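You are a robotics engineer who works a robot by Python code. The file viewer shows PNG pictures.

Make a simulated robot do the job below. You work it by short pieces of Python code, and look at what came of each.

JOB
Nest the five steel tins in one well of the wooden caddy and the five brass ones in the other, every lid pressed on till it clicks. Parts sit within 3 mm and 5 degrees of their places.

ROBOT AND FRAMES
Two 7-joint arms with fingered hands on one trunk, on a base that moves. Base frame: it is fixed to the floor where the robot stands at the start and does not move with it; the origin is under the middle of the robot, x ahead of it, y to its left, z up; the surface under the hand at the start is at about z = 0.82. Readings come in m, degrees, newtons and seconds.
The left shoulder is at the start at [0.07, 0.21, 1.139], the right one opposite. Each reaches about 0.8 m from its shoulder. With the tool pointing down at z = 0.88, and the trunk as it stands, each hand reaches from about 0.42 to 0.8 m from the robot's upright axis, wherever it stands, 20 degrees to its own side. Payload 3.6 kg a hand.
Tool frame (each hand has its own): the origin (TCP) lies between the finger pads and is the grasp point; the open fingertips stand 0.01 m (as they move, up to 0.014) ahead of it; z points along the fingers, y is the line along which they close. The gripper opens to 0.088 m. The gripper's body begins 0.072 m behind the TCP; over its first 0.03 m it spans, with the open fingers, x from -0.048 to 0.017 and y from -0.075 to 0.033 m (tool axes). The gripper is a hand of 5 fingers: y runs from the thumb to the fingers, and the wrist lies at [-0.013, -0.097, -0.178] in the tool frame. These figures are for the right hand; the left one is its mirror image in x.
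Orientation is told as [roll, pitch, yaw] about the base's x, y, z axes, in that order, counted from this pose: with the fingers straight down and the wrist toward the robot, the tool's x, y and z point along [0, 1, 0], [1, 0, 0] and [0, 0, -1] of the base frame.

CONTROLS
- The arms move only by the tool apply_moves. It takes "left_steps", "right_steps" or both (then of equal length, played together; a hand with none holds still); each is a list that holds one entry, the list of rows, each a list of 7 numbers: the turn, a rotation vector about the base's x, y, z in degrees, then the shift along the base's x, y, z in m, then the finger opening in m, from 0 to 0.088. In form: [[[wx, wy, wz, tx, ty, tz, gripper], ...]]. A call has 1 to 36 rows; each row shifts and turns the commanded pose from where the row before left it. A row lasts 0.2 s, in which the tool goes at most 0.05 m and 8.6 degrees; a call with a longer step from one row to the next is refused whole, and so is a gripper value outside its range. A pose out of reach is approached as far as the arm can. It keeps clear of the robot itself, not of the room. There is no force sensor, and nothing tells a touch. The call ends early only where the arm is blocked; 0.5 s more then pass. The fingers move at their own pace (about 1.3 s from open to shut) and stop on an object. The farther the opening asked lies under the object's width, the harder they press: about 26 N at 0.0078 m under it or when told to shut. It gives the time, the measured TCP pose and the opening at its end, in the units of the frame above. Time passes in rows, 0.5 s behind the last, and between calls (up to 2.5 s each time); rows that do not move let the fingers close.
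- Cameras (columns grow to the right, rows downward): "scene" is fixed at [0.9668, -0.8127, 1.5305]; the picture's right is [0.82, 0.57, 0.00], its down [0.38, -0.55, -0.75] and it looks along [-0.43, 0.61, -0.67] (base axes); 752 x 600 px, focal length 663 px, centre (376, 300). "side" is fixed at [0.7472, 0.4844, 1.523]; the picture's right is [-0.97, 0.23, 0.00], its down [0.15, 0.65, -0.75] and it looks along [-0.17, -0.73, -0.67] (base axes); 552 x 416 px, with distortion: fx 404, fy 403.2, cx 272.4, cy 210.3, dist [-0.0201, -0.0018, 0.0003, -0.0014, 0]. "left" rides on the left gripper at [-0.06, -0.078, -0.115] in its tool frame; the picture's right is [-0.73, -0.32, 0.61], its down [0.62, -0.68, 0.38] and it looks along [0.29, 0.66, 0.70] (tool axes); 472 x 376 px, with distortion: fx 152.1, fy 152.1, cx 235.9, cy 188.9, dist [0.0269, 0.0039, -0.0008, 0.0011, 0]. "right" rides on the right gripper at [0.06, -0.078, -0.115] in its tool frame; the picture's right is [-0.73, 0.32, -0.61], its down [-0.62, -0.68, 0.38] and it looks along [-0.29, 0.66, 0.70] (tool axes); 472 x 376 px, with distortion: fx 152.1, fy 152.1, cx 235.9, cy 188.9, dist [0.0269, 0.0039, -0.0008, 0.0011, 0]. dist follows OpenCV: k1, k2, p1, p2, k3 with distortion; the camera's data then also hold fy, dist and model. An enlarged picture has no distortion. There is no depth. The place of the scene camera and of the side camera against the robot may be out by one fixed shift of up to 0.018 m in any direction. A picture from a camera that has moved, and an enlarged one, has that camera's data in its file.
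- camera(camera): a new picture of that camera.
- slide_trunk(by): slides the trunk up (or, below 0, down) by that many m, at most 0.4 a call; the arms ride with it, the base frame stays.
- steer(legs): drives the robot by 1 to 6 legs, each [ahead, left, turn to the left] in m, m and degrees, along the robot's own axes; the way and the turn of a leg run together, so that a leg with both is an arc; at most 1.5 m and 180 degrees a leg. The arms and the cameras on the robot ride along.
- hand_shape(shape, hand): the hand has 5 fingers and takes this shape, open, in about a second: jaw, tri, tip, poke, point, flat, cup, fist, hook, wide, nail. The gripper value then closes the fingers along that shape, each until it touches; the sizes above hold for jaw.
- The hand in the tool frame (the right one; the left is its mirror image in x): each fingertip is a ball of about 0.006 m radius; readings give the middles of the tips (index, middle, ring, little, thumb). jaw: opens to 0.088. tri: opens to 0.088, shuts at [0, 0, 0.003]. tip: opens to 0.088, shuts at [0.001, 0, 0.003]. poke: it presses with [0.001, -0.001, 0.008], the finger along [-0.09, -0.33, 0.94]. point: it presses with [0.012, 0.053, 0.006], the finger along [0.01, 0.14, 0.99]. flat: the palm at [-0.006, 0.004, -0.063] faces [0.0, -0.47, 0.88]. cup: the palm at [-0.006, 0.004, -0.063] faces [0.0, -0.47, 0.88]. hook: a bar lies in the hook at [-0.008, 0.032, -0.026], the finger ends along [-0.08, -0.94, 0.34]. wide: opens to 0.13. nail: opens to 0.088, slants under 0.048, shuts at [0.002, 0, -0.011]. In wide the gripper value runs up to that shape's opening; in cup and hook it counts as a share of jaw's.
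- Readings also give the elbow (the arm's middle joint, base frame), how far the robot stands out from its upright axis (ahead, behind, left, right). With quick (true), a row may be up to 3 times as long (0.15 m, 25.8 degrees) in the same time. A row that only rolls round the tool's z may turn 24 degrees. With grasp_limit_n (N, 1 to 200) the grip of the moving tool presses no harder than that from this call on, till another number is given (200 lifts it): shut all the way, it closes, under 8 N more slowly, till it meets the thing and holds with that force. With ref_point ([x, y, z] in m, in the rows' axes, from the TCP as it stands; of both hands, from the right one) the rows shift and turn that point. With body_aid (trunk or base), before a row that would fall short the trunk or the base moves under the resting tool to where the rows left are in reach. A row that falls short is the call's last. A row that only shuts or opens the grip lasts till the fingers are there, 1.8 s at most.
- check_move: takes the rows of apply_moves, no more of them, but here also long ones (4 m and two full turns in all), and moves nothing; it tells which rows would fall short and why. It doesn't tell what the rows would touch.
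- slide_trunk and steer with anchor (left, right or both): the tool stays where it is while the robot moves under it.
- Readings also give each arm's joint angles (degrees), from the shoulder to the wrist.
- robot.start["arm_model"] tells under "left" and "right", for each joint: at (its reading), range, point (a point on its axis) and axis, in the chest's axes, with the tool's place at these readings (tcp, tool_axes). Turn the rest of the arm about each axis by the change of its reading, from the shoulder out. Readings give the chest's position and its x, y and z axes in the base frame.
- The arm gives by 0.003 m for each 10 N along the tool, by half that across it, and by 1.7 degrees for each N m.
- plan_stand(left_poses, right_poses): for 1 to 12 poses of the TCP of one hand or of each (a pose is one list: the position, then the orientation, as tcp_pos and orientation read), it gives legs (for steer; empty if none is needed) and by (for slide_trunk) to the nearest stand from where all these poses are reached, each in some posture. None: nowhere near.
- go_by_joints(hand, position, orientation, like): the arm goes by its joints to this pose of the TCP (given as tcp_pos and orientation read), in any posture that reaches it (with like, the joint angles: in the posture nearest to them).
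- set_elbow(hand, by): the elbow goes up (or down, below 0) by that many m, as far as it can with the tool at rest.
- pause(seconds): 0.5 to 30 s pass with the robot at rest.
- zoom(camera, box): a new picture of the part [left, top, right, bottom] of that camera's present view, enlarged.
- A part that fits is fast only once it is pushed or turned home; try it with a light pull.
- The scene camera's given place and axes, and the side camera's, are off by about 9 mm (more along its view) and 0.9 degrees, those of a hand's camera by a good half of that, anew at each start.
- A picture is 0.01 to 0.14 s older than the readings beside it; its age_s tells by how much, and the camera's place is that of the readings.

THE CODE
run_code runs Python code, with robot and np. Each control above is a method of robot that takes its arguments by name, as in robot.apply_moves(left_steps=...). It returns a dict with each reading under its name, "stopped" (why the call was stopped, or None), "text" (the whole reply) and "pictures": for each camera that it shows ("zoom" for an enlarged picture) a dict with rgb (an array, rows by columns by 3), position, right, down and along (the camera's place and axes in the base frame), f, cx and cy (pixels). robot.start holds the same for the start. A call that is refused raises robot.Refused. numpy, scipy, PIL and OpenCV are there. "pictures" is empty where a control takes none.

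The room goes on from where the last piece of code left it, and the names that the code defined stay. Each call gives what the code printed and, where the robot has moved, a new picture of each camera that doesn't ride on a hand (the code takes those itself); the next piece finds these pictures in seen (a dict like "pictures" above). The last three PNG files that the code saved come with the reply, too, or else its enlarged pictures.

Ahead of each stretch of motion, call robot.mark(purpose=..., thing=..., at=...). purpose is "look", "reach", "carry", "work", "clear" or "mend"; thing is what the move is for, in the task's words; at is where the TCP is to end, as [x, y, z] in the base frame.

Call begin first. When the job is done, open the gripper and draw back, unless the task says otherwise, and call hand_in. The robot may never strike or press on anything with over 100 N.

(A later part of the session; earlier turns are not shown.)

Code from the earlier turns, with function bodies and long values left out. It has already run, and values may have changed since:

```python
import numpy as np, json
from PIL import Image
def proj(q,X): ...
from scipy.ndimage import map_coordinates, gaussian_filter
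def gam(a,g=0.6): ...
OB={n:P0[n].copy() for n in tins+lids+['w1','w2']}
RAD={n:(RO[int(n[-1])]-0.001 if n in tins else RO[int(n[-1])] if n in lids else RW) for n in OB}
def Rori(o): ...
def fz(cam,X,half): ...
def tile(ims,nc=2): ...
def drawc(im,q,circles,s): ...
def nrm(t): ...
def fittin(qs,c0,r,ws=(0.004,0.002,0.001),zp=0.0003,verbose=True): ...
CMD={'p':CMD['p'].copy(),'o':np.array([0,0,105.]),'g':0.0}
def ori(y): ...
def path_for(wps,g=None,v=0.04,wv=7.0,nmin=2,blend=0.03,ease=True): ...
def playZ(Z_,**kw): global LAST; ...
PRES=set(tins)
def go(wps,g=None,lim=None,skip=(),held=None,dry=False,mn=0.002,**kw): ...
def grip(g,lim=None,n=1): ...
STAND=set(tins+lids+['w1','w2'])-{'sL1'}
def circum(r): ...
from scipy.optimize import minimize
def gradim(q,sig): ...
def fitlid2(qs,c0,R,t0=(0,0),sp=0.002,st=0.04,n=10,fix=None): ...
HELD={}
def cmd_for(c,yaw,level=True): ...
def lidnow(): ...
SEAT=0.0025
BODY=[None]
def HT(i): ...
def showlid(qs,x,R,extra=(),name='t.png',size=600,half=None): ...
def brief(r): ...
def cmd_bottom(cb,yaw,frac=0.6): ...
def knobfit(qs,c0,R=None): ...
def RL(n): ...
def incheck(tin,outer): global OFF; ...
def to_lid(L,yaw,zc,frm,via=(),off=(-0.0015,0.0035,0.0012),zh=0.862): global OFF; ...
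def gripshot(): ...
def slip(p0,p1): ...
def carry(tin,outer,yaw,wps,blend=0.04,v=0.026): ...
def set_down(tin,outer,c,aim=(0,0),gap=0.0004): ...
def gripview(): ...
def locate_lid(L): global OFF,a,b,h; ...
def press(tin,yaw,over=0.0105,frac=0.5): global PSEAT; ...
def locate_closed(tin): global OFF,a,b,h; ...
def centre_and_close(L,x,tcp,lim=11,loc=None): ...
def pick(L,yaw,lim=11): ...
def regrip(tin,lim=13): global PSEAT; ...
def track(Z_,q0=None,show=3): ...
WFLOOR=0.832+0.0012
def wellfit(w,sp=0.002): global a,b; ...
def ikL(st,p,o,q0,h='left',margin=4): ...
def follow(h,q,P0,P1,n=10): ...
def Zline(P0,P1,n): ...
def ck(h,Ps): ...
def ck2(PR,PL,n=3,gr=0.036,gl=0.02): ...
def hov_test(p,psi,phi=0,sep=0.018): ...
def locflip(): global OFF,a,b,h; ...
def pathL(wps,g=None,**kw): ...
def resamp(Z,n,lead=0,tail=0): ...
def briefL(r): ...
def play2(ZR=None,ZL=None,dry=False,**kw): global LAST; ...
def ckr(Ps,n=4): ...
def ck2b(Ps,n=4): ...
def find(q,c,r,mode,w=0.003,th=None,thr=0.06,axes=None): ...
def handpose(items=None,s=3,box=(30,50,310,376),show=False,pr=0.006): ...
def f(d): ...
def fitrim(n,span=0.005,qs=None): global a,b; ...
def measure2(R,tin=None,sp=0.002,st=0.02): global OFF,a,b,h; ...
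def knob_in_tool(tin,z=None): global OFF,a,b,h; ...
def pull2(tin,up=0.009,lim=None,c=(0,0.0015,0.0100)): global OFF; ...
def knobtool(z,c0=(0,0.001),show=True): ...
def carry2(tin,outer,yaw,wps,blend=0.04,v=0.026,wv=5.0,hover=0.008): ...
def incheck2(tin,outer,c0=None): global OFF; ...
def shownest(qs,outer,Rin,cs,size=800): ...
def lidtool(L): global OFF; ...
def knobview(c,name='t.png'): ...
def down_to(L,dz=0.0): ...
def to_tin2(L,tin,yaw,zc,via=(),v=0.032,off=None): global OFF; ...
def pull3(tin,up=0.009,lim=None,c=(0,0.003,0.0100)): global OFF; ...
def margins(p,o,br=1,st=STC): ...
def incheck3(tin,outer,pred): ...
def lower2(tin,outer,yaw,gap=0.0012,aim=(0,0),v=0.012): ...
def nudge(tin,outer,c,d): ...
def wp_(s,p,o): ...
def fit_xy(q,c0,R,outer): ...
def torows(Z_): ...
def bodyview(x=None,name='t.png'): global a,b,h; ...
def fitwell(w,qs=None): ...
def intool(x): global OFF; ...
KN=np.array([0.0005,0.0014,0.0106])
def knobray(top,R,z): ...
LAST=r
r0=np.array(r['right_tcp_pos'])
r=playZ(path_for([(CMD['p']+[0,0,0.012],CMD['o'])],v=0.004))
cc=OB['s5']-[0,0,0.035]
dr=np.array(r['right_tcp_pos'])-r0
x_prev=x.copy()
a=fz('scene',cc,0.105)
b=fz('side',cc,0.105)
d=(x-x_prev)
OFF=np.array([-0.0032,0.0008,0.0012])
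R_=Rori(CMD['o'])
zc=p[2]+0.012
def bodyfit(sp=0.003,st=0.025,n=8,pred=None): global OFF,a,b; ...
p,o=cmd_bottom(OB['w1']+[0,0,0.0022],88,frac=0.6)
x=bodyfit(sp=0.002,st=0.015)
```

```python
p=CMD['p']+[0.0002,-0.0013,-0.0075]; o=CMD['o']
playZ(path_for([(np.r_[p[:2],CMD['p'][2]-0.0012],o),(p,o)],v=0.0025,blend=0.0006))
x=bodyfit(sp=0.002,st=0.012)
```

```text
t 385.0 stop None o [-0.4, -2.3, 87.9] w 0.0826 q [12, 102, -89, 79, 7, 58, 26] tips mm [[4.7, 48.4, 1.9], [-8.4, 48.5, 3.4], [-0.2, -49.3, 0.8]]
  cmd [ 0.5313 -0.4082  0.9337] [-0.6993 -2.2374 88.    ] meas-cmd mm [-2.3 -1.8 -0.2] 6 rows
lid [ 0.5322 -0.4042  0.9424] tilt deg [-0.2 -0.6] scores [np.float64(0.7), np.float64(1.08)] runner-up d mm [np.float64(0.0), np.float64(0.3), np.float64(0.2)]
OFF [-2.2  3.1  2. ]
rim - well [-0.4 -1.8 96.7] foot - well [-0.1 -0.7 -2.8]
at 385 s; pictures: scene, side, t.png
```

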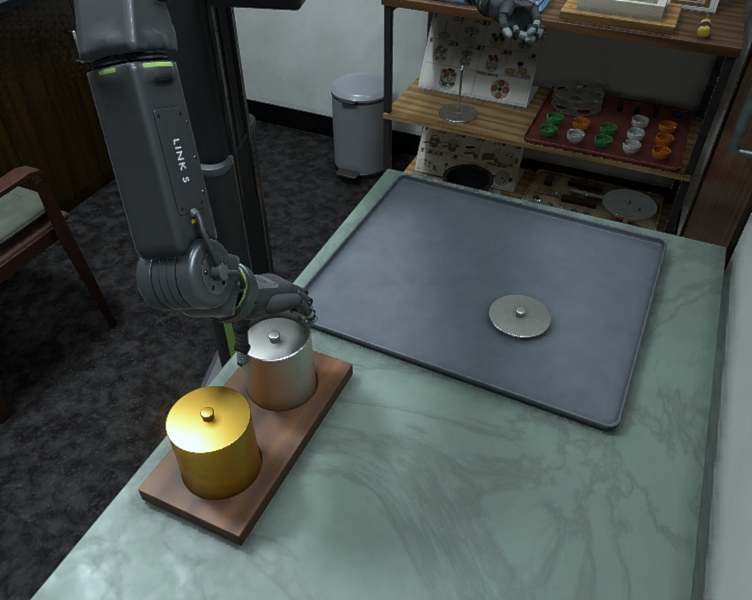

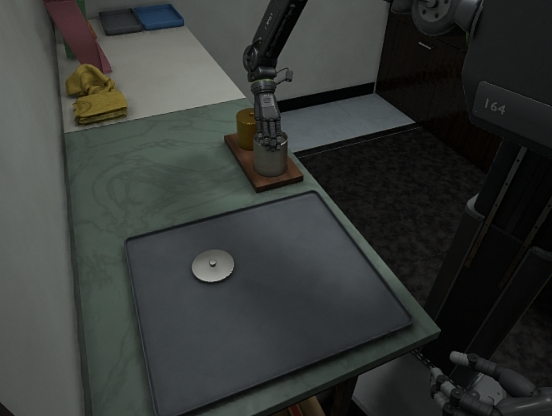

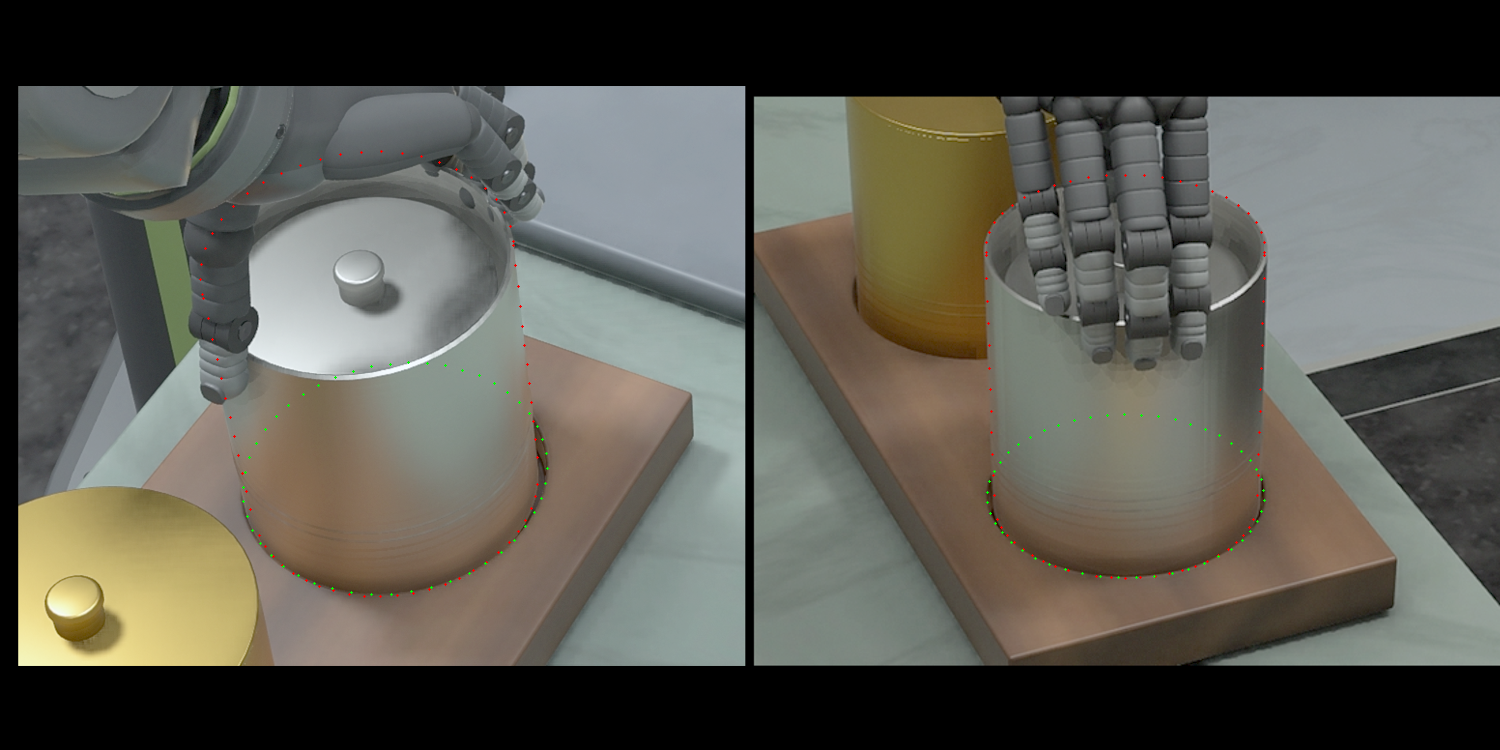

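```python
p=CMD['p']+[0.0001,0.0008,-0.0092]
playZ(path_for([(np.r_[p[:2],CMD['p'][2]-0.003],o),(p,o)],v=0.003,blend=0.001))
print(np.round(np.array(LAST['right_fingertips'])*1000,1))
BODY[0]=HT(5)-0.0025-0.0135
x=bodyfit(sp=0.002,st=0.012,pred=np.r_[OB['w1'][:2],0.9328,0,0])
```

```text
t 386.4 stop None o [-0.4, -2.2, 87.8] w 0.0824 q [12, 100, -89, 78, 7, 57, 26] tips mm [[4.7, 48.4, 1.9], [-8.4, 48.5, 3.4], [-0.2, -49.3, 0.8]]
  cmd [ 0.5314 -0.4074  0.9245] [-0.6993 -2.2374 88.    ] meas-cmd mm [-2.2 -0.1  0.1] 6 rows
[[  4.7  48.4   1.9]
 [ -8.4  48.5   3.4]
 [-23.2  45.4   0.3]
 [-36.1  40.9 -11.8]
 [ -0.2 -49.3   0.8]]
lid [ 0.5327 -0.403   0.9295] tilt deg [-0.4  0. ] scores [np.float64(0.68), np.float64(0.74)] runner-up d mm [np.float64(1.5), np.float64(5.5), np.float64(5.5)]
OFF [-1.9  3.5 -1.7]
rim - well [ 0.  -0.5 83.9] foot - well [ 0.7 -0.5 -2.2]
at 386 s; pictures: scene, side, t.png
```

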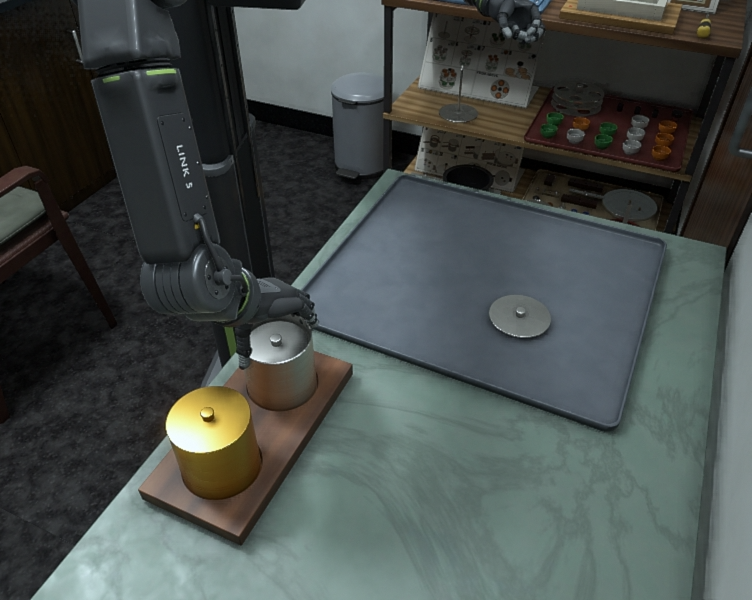

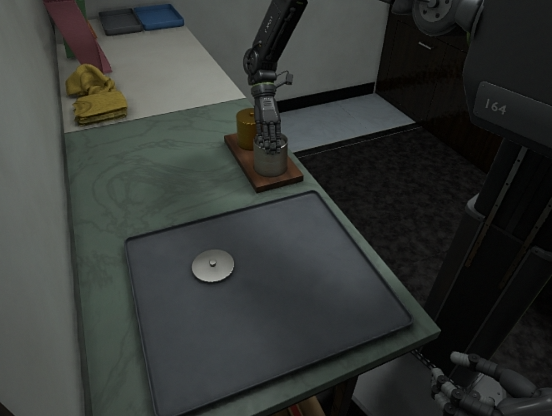

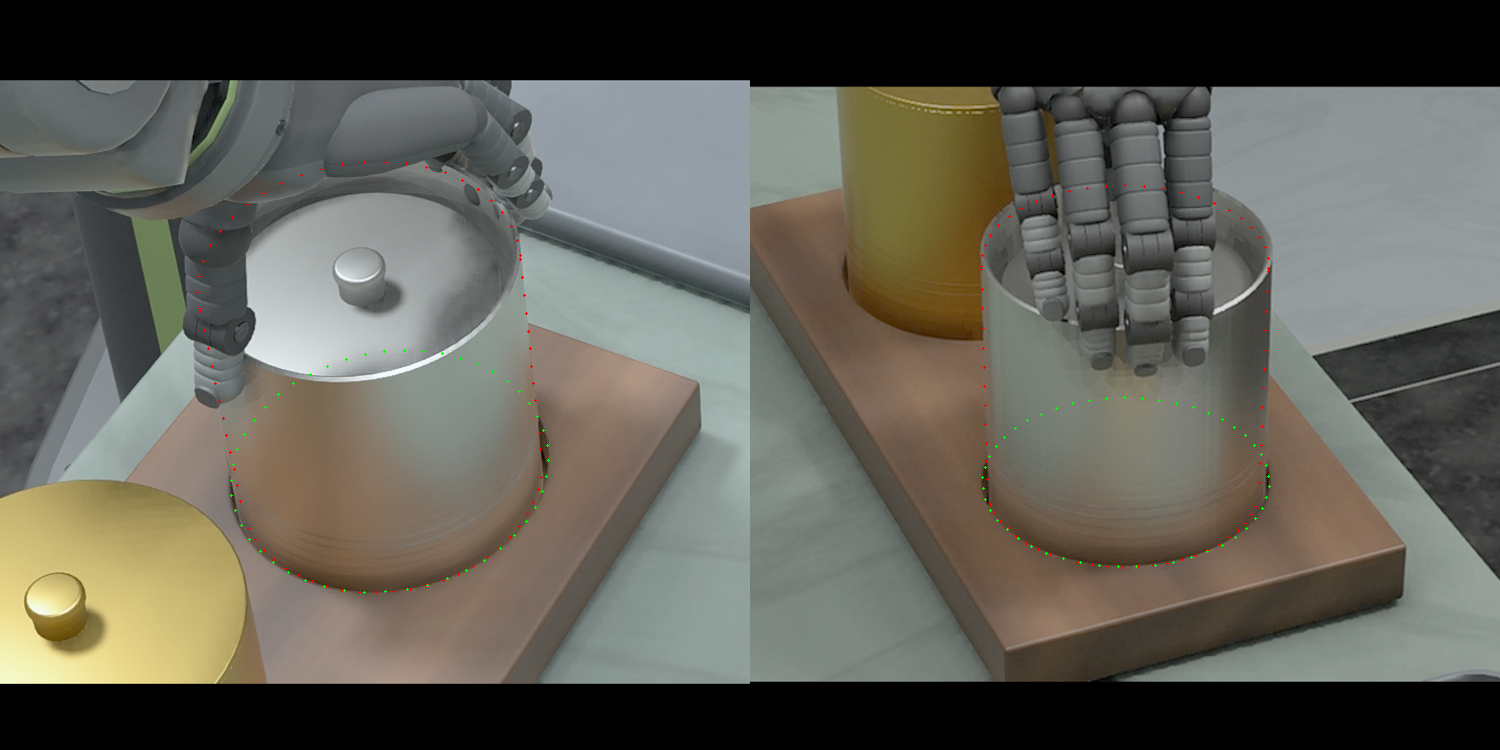

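```python
c0=np.r_[OB['w1'][:2],0.9325]; a=fz('scene',c0,0.066); b=fz('side',c0,0.066)
t=fittin([a,b],c0,RAD['s5'],ws=(0.002,0.0012,0.0008),zp=1e-2); print('rim - well',np.round((t-OB['w1'])*1000,1), 'expected z',WFLOOR+HT(5)-SEAT)
ims=[]
for q in (a,b):
    s=750/q['rgb'].shape[1]; im=gam(np.array(Image.fromarray(q['rgb']).resize((750,int(q['rgb'].shape[0]*s)),Image.BICUBIC)),0.7)
    ims.append(drawc(im,q,[(t,RAD['s5'],(255,0,0))],s))
Image.fromarray(tile(ims,2)).save('t.png')
```

```text
tin [ 0.5323 -0.403   0.9339] inl 42 / 61
rim - well [-0.3 -0.5 88.2] expected z 0.9327799999999999
at 386 s; pictures: t.png
```

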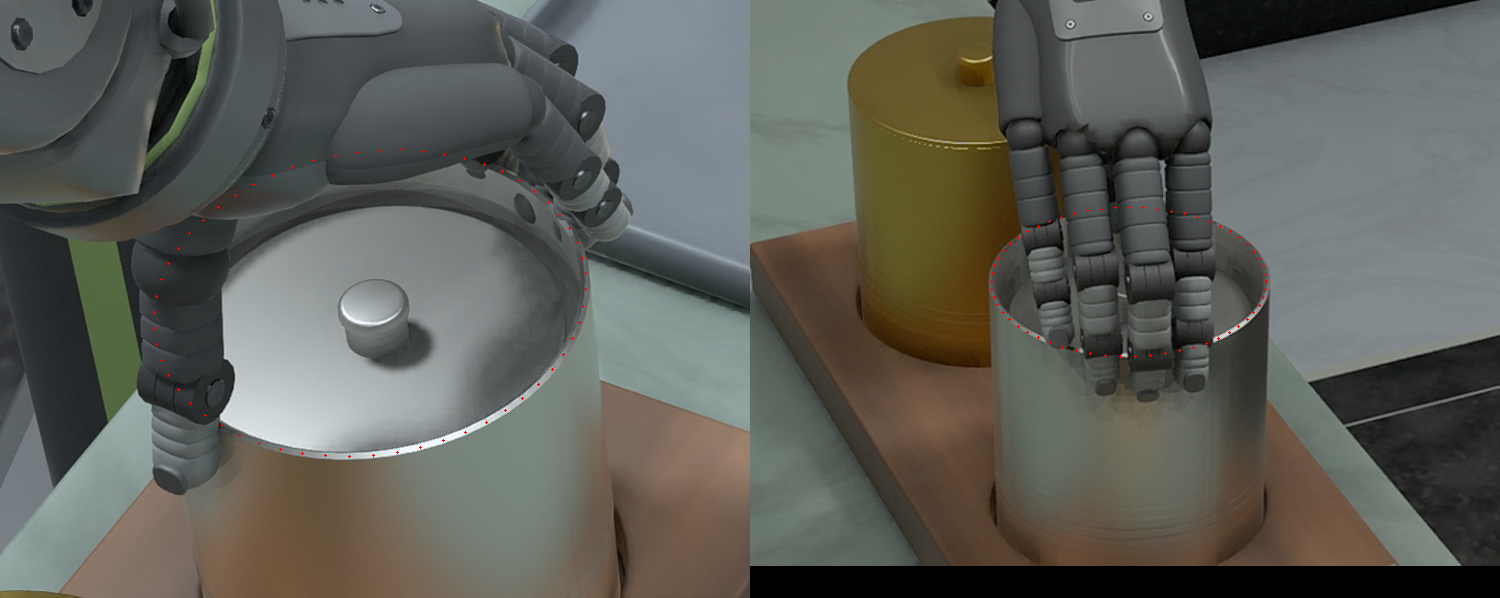

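```python
playZ(path_for([(CMD['p']+[0,0,-0.0016],o)],v=0.002))
robot.mark(purpose='clear',thing='let go of the largest steel tin',at=[float(v) for v in CMD['p']+[0,0,0.05]])
grip(0.108); print(np.round(np.array(LAST['right_fingertips'])*1000,1))
c0=np.r_[OB['w1'][:2],0.9330]; a=fz('scene',c0,0.066); b=fz('side',c0,0.066)
t=fittin([a,b],c0,RAD['s5'],ws=(0.002,0.0012,0.0008),zp=1e-2); print('rim - well',np.round((t-OB['w1'])*1000,1))
ims=[]
for q in (a,b):
    s=750/q['rgb'].shape[1]; im=gam(np.array(Image.fromarray(q['rgb']).resize((750,int(q['rgb'].shape[0]*s)),Image.BICUBIC)),0.7)
    ims.append(drawc(im,q,[(t,RAD['s5'],(255,0,0))],s))
Image.fromarray(tile(ims,2)).save('t.png')
```

```text
t 386.8 stop None o [-0.4, -2.2, 87.8] w 0.0824 q [12, 100, -89, 78, 8, 57, 26] tips mm [[4.7, 48.4, 1.9], [-8.4, 48.5, 3.4], [-0.2, -49.3, 0.8]]
  cmd [ 0.5314 -0.4074  0.9229] [-0.6993 -2.2374 88.    ] meas-cmd mm [-2.2 -0.1  1.6] 2 rows
t 388.7 stop None o [-0.4, -2.4, 87.9] w 0.1066 q [12, 100, -89, 77, 8, 57, 26] tips mm [[4.4, 59.7, -3.3], [-10.4, 60.1, -2.2], [-0.1, -59.8, -3.7]]
  cmd [ 0.5314 -0.4074  0.9229] [-0.6993 -2.2374 88.    ] meas-cmd mm [-3.4  0.5 -0.5] 1 rows
[[  4.4  59.7  -3.3]
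 [-10.4  60.1  -2.2]
 [-23.5  59.7  -5.1]
 [-35.3  54.9 -21. ]
 [ -0.1 -59.8  -3.7]]
tin [ 0.5323 -0.4028  0.9339] inl 36 / 60
rim - well [-0.3 -0.3 88.3]
at 389 s; pictures: scene, side, t.png
```

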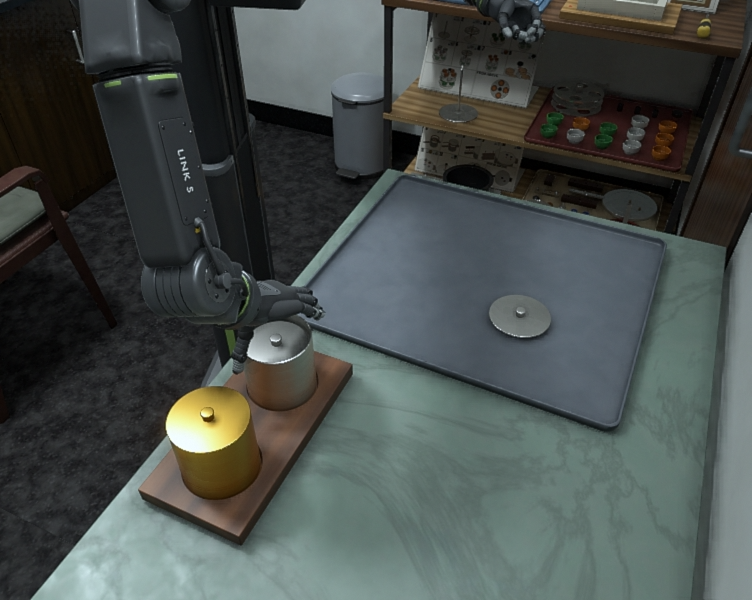

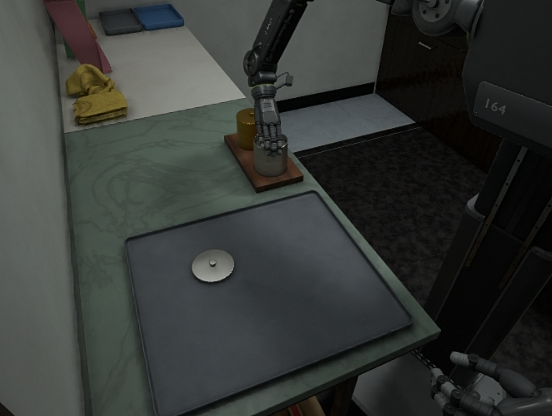

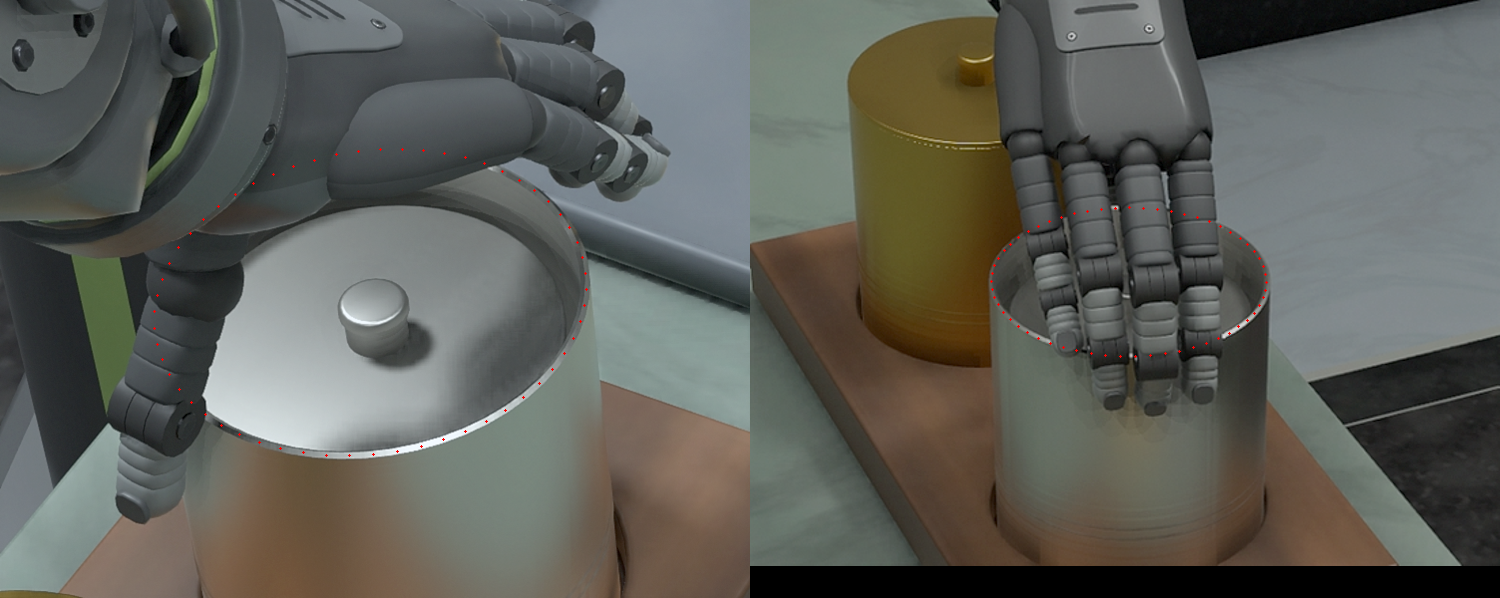

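```python
OB['s5']=t.copy(); STAND.add('s5'); PRES.add('s5'); BODY[0]=None
zin=t[2]-0.0124
c,s=fit_xy(a,np.r_[t[:2],zin],RL('s4'),'s5'); print('inner - outer (scene)',np.round((c-t)*1000,1),s)
c2,s=knobfit([a,b],np.r_[t[:2],zin],RL('s4')); print('inner - outer (both)',np.round((c2-t)*1000,1),s)
shownest([a,b],'s5',RL('s4'),[c],size=750)
```

```text
inner - outer (scene) [ -0.4   0.2 -12.4] 0.30783058505010424
inner - outer (both) [ -0.4   0.8 -12.9] 1.9411811987219827
at 389 s; pictures: t.png
```

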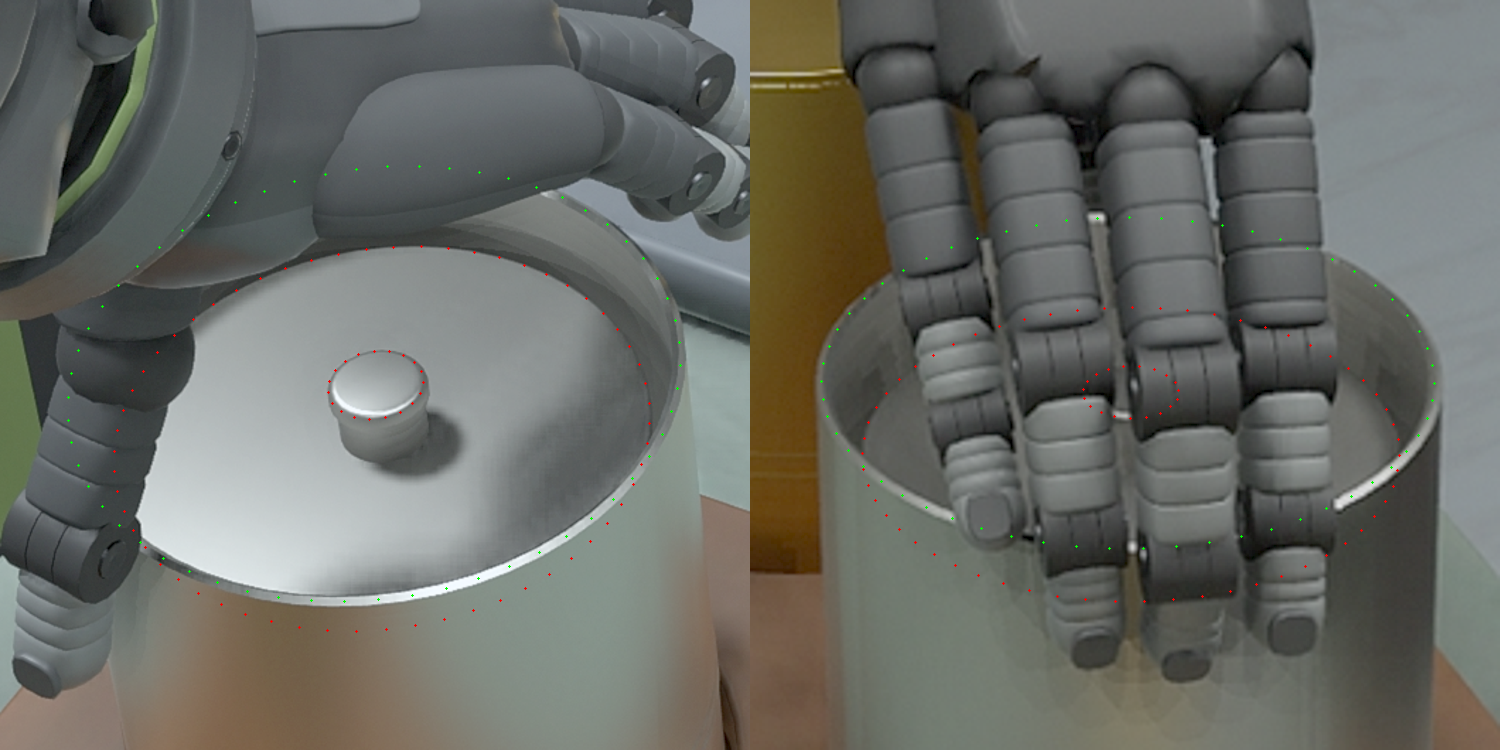

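```python
OFF=np.array([-0.0039,0.0020,0.0006]); o=ori(85); print(o)
pl=OB['sL5']-Rori(o)@KN-OFF; print(pl)
robot.mark(purpose='reach',thing='knob of the lid of the largest steel tin',at=[float(v) for v in pl])
go([(np.r_[CMD['p'][:2],0.975],CMD['o']),(np.r_[CMD['p'][:2]*0.55+pl[:2]*0.45,0.965],o),(np.r_[pl[:2],0.92],o),(np.r_[pl[:2],0.885],o)],g=[0.108,0.09,0.088,0.088],blend=[0.018,0.05,0.025],v=0.042,skip=['s5'])
r=robot.hand_shape(shape='tri',hand='right'); LAST=r; CMD['g']=0.088; brief(r)
go([(np.r_[pl[:2],pl[2]+0.012],o)],g=[0.022],v=0.006)
print(np.round(np.array(LAST['right_fingertips'])*1000,1))
e=knobray(OB['sL5'],RL('s5'),0.0106+0.012); knobview(e)
```

```text
[ 0.  -2.8 85. ]
[ 0.7388 -0.0992  0.845 ]
clear (1, None, None) 
t 392.6 stop None o [0.1, -2.9, 85.0] w 0.0903 q [28, 58, -47, 70, -70, 52, 102] tips mm [[4.8, 48.9, 1.9], [-9.5, 49.6, 2.7], [0.3, -51.6, 1.6]]
  cmd [ 0.7388 -0.0992  0.885 ] [ 0.  -2.8 85. ] meas-cmd mm [-2.8 -1.1  1. ] 13 rows
t 393.5 stop None o [0.1, -2.9, 85.0] w 0.0804 q [28, 58, -47, 70, -70, 52, 102] tips mm [[7.2, 48.6, 2.9], [-6.9, 49.7, 2.7], [0.2, -49.6, 1.3]]
clear (np.float64(0.1984), 's5', array([ 0.7388, -0.0992,  0.857 ])) 
t 395.8 stop None o [0.2, -2.9, 85.0] w 0.0233 q [28, 54, -47, 64, -70, 51, 97] tips mm [[6.8, 16.5, 3.6], [-8.3, 16.5, 2.4], [-0.3, -15.3, 1.7]]
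  cmd [ 0.7388 -0.0992  0.857 ] [ 0.  -2.8 85. ] meas-cmd mm [-1.5 -0.8 -0. ] 7 rows
[[  6.8  16.5   3.6]
 [ -8.3  16.5   2.4]
 [-20.9  -5.9 -46.8]
 [-30.   -6.9 -52.4]
 [ -0.3 -15.3   1.7]]
lid [ 0.7348 -0.0953  0.8345] tilt deg [0.1 0. ] scores [np.float64(0.63)] runner-up d mm [np.float64(0.0), np.float64(0.0), np.float64(0.0)]
raw [ 0.3  0.7 23.2] at known depth [ 0.6  0.3 22.6]
at 396 s; pictures: scene, side, t.png
```

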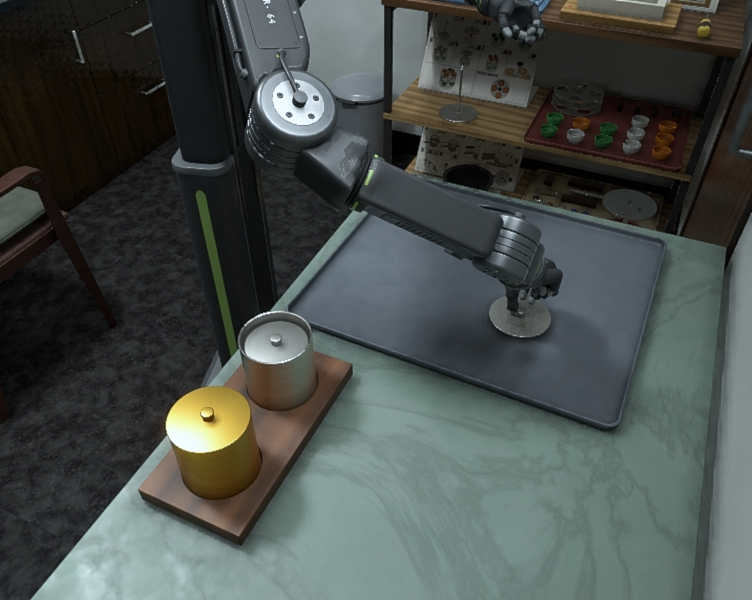

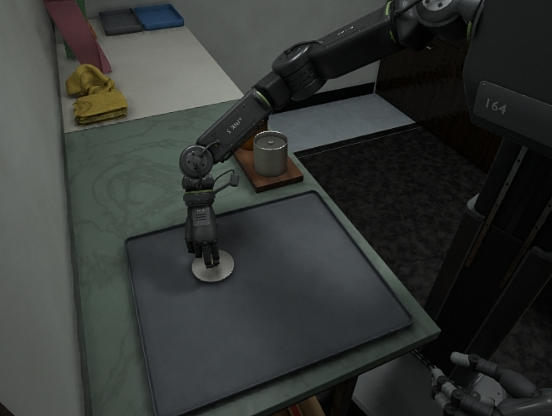

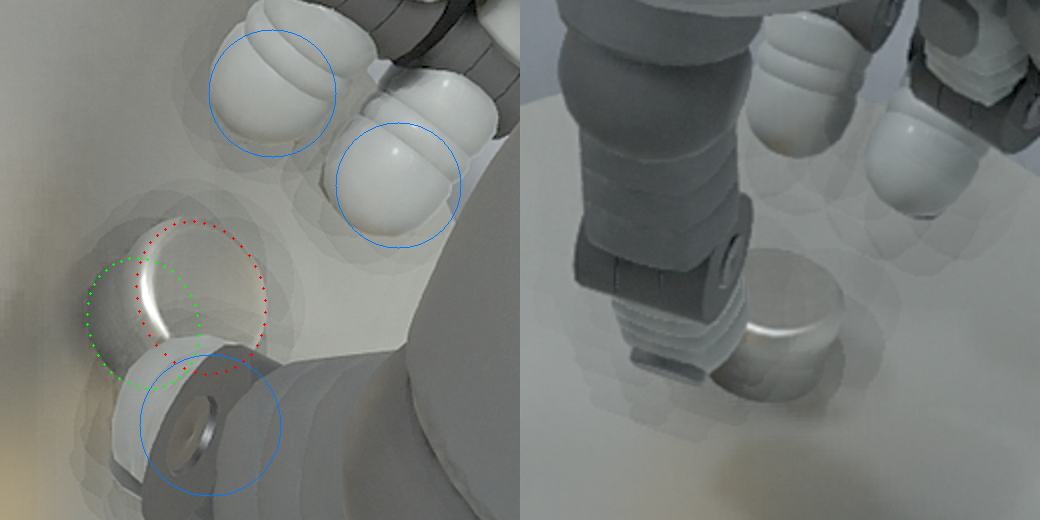

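```python
go([(pl+[0,0,-0.0003],o)],g=[0.020],v=0.006)
print(np.round(np.array(LAST['right_fingertips'])*1000,1))
e=knobray(OB['sL5'],RL('s5'),0.0106); knobview(e)
```

```text
clear (np.float64(0.1955), 's5', array([ 0.7388, -0.0992,  0.8447])) 
t 397.3 stop None o [0.1, -2.9, 85.0] w 0.0207 q [28, 53, -47, 61, -69, 51, 95] tips mm [[6.8, 16.5, 3.6], [-8.3, 16.5, 2.4], [0.8, -17.1, 3.3]]
  cmd [ 0.7388 -0.0992  0.8447] [ 0.  -2.8 85. ] meas-cmd mm [-3.9 -0.6  0.6] 5 rows
[[  6.8  16.5   3.6]
 [ -8.3  16.5   2.4]
 [-21.9  -6.7 -46.1]
 [-30.7  -7.6 -51.4]
 [  0.8 -17.1   3.3]]
lid [ 0.7349 -0.0955  0.8336] tilt deg [-0.   0.1] scores [np.float64(0.63)] runner-up d mm [np.float64(0.0), np.float64(0.0), np.float64(0.0)]
raw [ 0.2  1.1 11.7] at known depth [ 0.7  0.4 10.6]
at 397 s; pictures: scene, side, t.png
```

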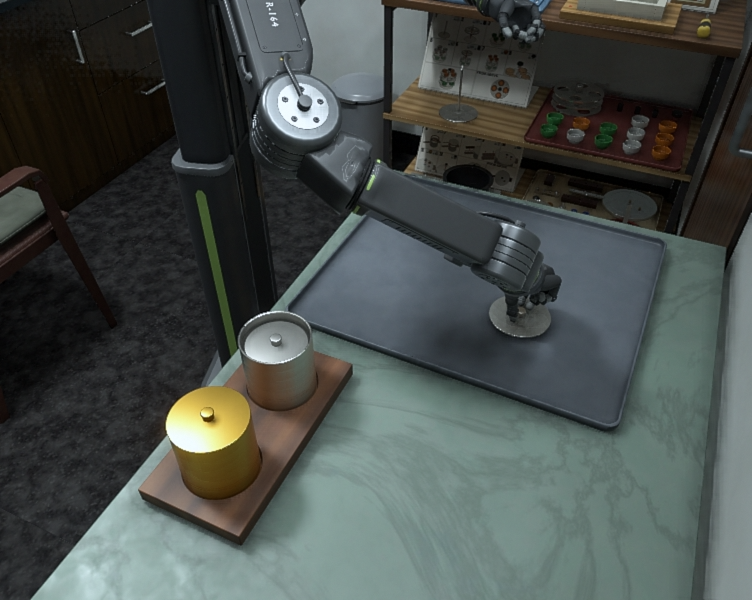

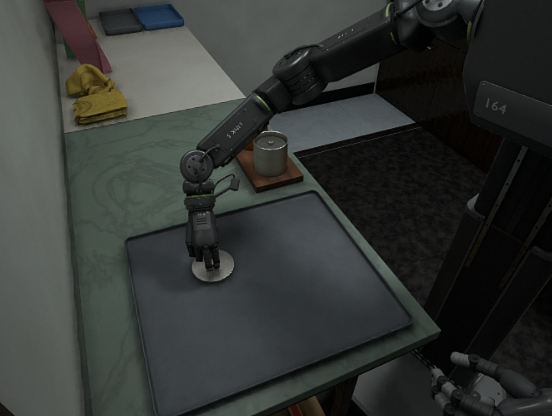

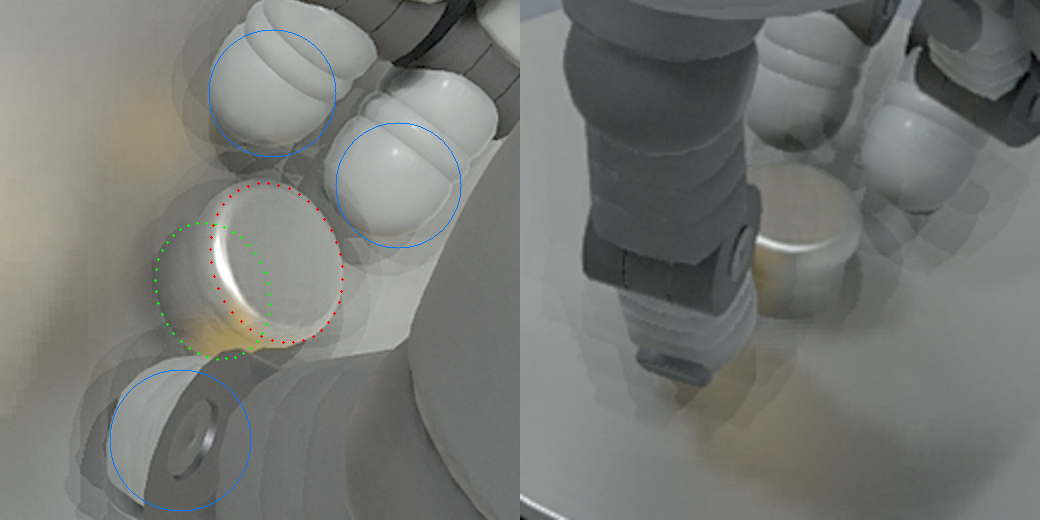

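```python
robot.mark(purpose='reach',thing='pinch the knob of the lid of the largest steel tin',at=[float(v) for v in CMD['p']])
grip(0.0,lim=11); print(circum(LAST))
knobview(np.array([-0.0002,0.001,0.011]),'t2.png')
c0=OB['s5']; a=fz('scene',c0,0.066); b=fz('side',c0,0.066)
t=fittin([a,b],c0,RAD['s5'],ws=(0.002,0.0012,0.0008),zp=1e-2); print('rim - well',np.round((t-OB['w1'])*1000,1)); OB['s5']=t
c2,s=knobfit([a,b],np.r_[t[:2],t[2]-0.0124],RL('s4')); print('inner - outer (both)',np.round((c2-t)*1000,1),s)
shownest([a,b],'s5',RL('s4'),[c2],size=700)
```

```text
t 398.5 stop None o [0.1, -2.9, 85.0] w 0.0082 q [28, 53, -47, 61, -69, 51, 95] tips mm [[7.5, 8.9, 3.6], [-7.6, 10.3, 3.5], [0.1, -10.0, 2.3]]
  cmd [ 0.7388 -0.0992  0.8447] [ 0.  -2.8 85. ] meas-cmd mm [-3.7 -1.1  0.6] 1 rows
(array([-0.8,  1.3]), np.float64(11.3))
tin [ 0.5321 -0.403   0.9339] inl 119 / 138
rim - well [-0.5 -0.6 88.3]
inner - outer (both) [ -0.2   0.7 -12.8] 3.1620395333407236
at 399 s; pictures: scene, side, t2.png, t.png
```

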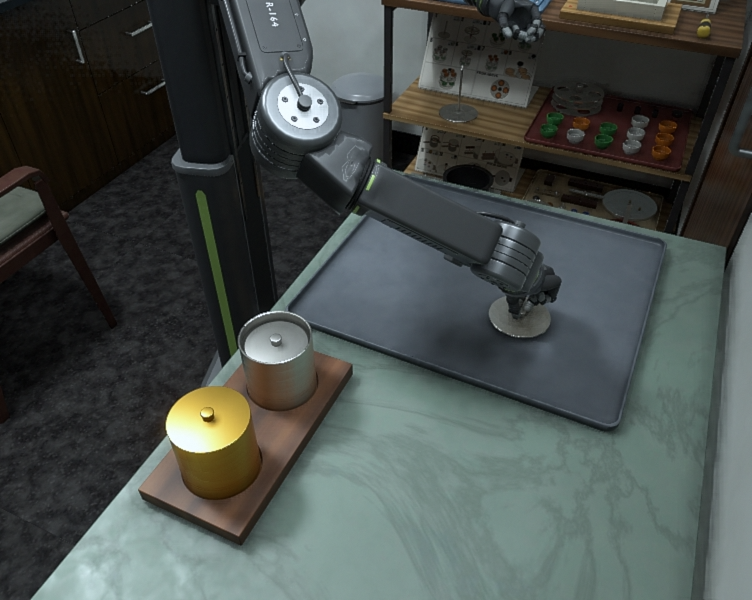

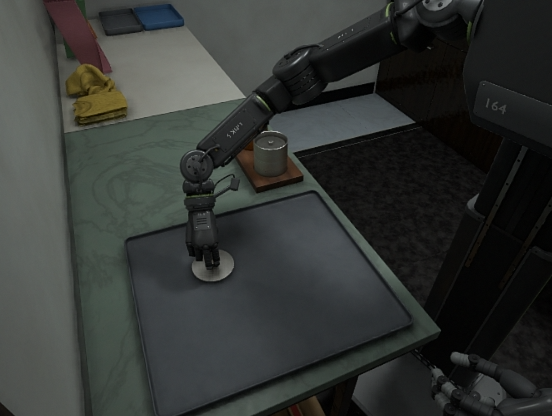

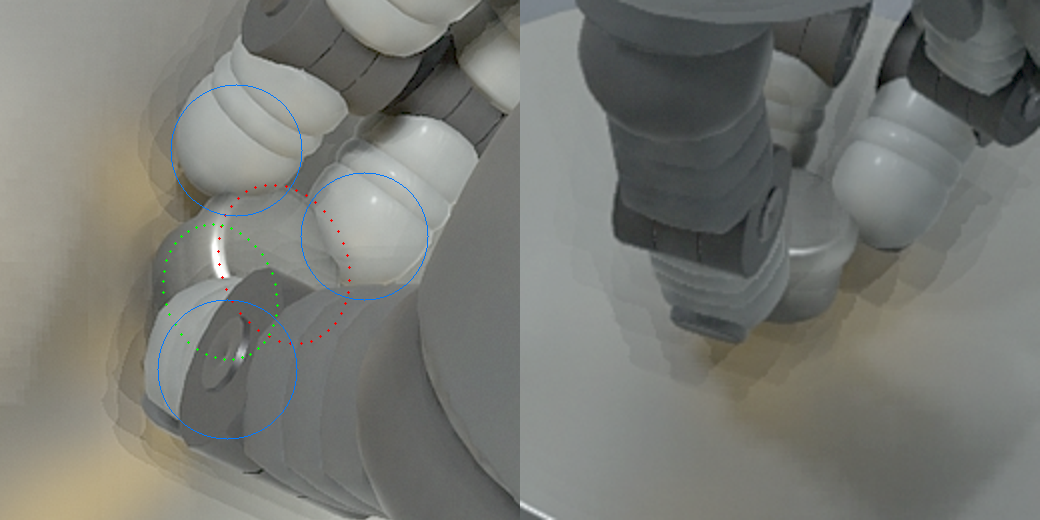

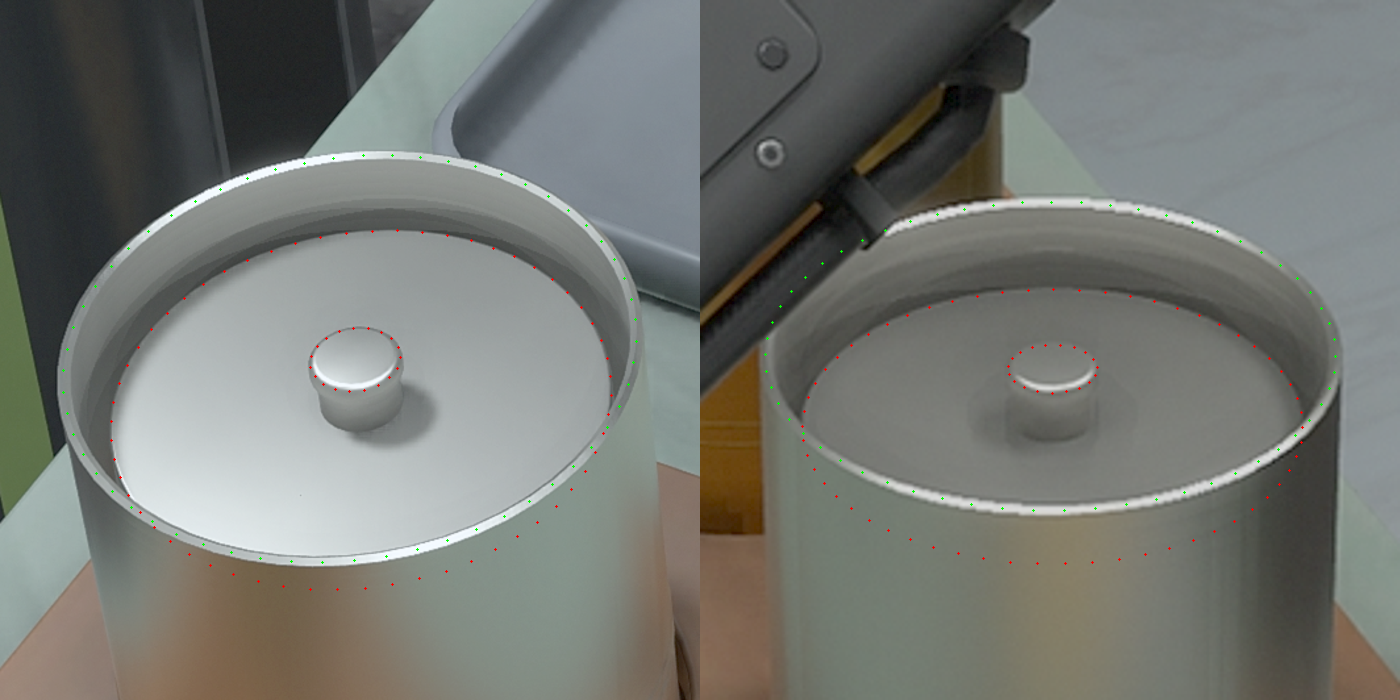

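```python
STAND.discard('sL5'); BODY[0]=None
HELD['c']=np.array([0.0,0.001,0.011]); HELD['n']=Rori(CMD['o']).T@nrm(np.radians([0.5,0.]))
OFF=np.array([-0.002,0.0036,0.0005]); p,o=cmd_for(OB['s5']+[0,0,0.013],85); print(p,o)
robot.mark(purpose='carry',thing='lid of the largest steel tin onto its tin',at=[float(v) for v in p-[0,0,0.0105]])
go([(np.r_[CMD['p'][:2],0.90],CMD['o']),(np.r_[CMD['p'][:2]*0.55+p[:2]*0.45,0.972],o),(np.r_[p[:2],0.972],o),(p,o)],blend=[0.03,0.05,0.014],skip=['s5'],held=(RL('s5'),0.019),v=0.032,wv=6)
print(circum(LAST)); assert LAST['right_width']>0.002
x=measure2(RL('s5'),'s5',st=0.025)
```

```text
[ 0.5339 -0.4082  0.9574] [-0.4987 -2.8435 85.    ]
clear (1, None, None) (1, None, None)
t 402.4 stop None o [-0.2, -2.8, 84.9] w 0.0078 q [10, 105, -86, 82, 11, 58, 27] tips mm [[7.5, 8.9, 3.6], [-7.6, 10.3, 3.5], [0.1, -10.0, 2.3]]
  cmd [ 0.5339 -0.4082  0.9574] [-0.4987 -2.8435 85.    ] meas-cmd mm [-4.8 -1.   0.1] 16 rows
(array([-0.8,  1.3]), np.float64(11.3))
lid [ 0.5296 -0.4035  0.9466] tilt deg [2.9 0.1] scores [np.float64(0.66), np.float64(0.72)] runner-up d mm [np.float64(0.0), np.float64(0.8), np.float64(0.5)]
OFF [-4.5  3.1  0.2]
top - tin mm [-2.5 -0.5 12.7] bottom - tin [-2.9 -0.5  4.7]
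at 402 s; pictures: scene, side, t.png
```

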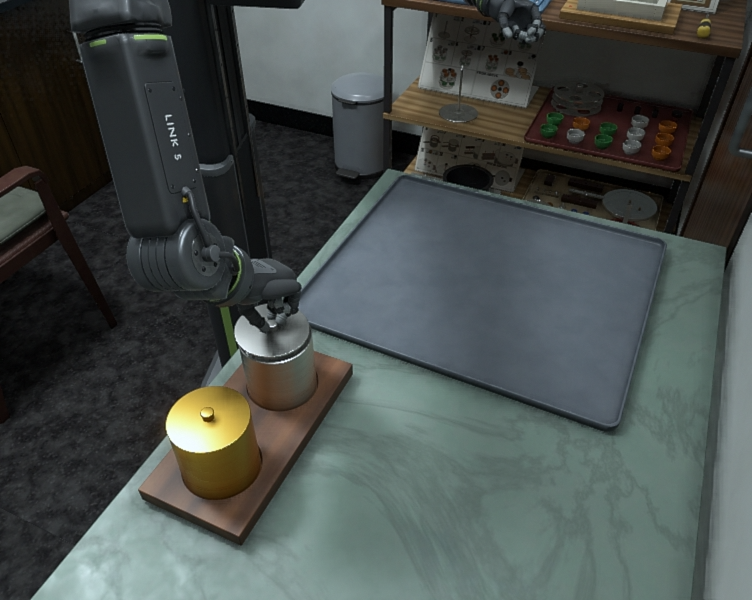

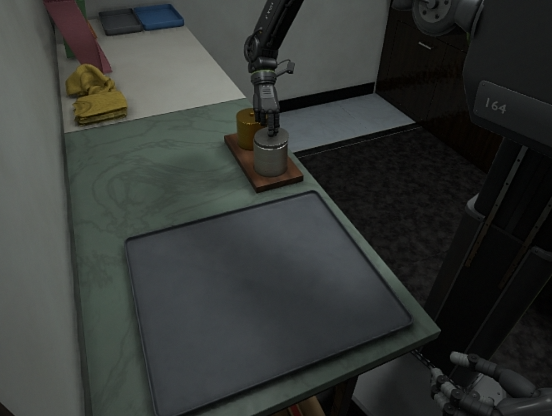

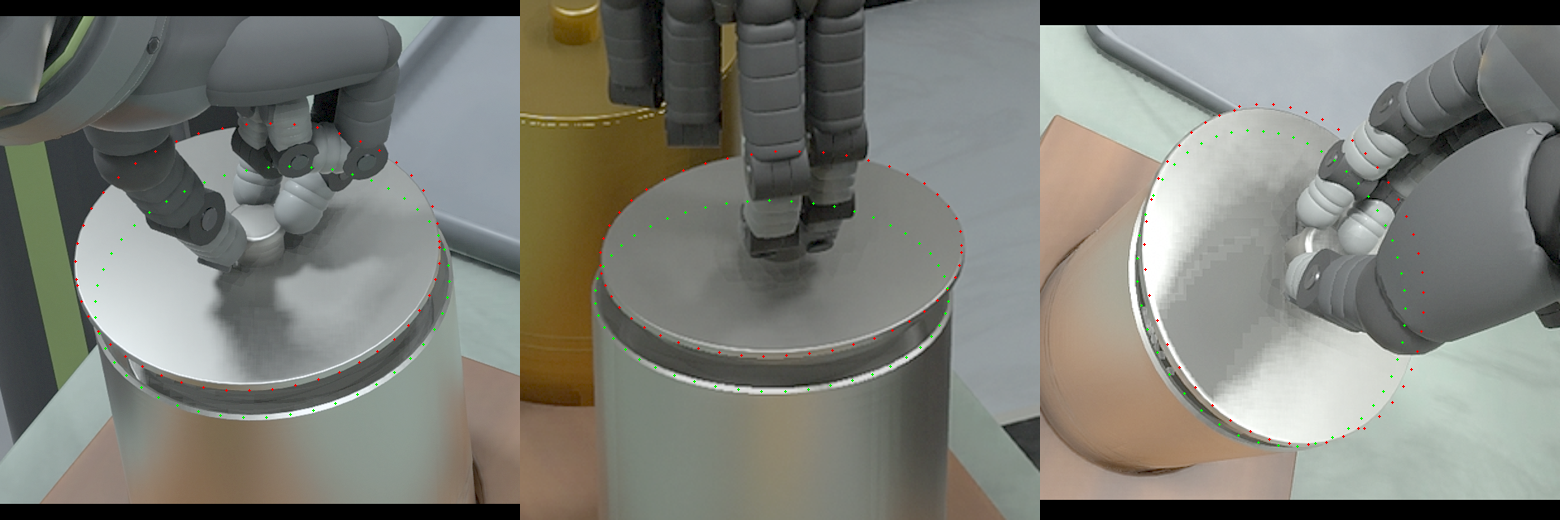

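```python
def escore2(q,x,R,sig_m,th=0.0025):
    ppm=q['f']/np.linalg.norm(x[:3]-q['C']); sig=max(0.7,round(sig_m*ppm*2)/2); gx,gy=gradim(q,sig); n=nrm(x[3:])
    v=q['C']-x[:3]; e1=v-n*(v@n); e1/=np.linalg.norm(e1); e2=np.cross(n,e1); s=0
    for c,ang in ((x[:3],np.linspace(np.pi/2,3*np.pi/2,90)),(x[:3],np.linspace(-np.pi/2,np.pi/2,90)),(x[:3]-th*n,np.linspace(-np.pi/2.2,np.pi/2.2,90))):
        X=c+R*(np.cos(ang)[:,None]*e1+np.sin(ang)[:,None]*e2); uv=proj(q,X); t=np.gradient(uv,axis=0); t/=np.linalg.norm(t,axis=1,keepdims=True)
        ax_=map_coordinates(gx[...,1],[uv[:,1]-.5,uv[:,0]-.5],order=1); ay_=map_coordinates(gy[...,1],[uv[:,1]-.5,uv[:,0]-.5],order=1)
        s+=np.tanh(np.maximum(abs(ax_*t[:,1]-ay_*t[:,0])-1.5*abs(ax_*t[:,0]+ay_*t[:,1]),0)/0.3).mean()
    return s/3
def fitlid3(qs,x0,R,sp=0.002,st=0.03,n=12):
    rng=np.random.default_rng(1); sc=np.array([.001]*3+[.001/R]*2); res=[]
    f=lambda z,sg: -sum(escore2(q,x0+z*sc,R,sg) for q in qs)/len(qs)+0.002*((z*sc/([sp]*3+[st]*2))**2).sum()
    for k in range(n):
        z=rng.normal(size=5)*([sp]*3+[st]*2)/sc*(k>0)*0.6
        for sg,stp in ((0.0005,0.8),(0.00022,0.3)):
            s=minimize(f,z,args=(sg,),method='Nelder-Mead',options=dict(initial_simplex=np.vstack([z,z+stp*np.eye(5)]),xatol=0.03,fatol=1e-3,maxfev=250)); z=s.x
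        res.append((s.fun,x0+z*sc))
    res.sort(key=lambda r:r[0])
    for fv,xx in res[:4]: print(round(fv,3),np.round((xx[:3]-OB['s5'])*1000,1),np.round(np.degrees(xx[3:]),1))
    return res[0][1]
x3=fitlid3([a,b],np.r_[x[:3]+[0,0,0.0008],0.02,0],RL('s5')); showlid([a,b],x3,RL('s5'),[],half=0.056,size=800)
```

```text
-0.627 [-2.9 -0.2 12.2] [2.7 0.6]
-0.627 [-2.9 -0.2 12.2] [2.7 0.6]
-0.627 [-2.9 -0.2 12.3] [2.7 0.6]
-0.626 [-2.9 -0.2 12.3] [2.7 0.6]
at 402 s; pictures: t.png
```

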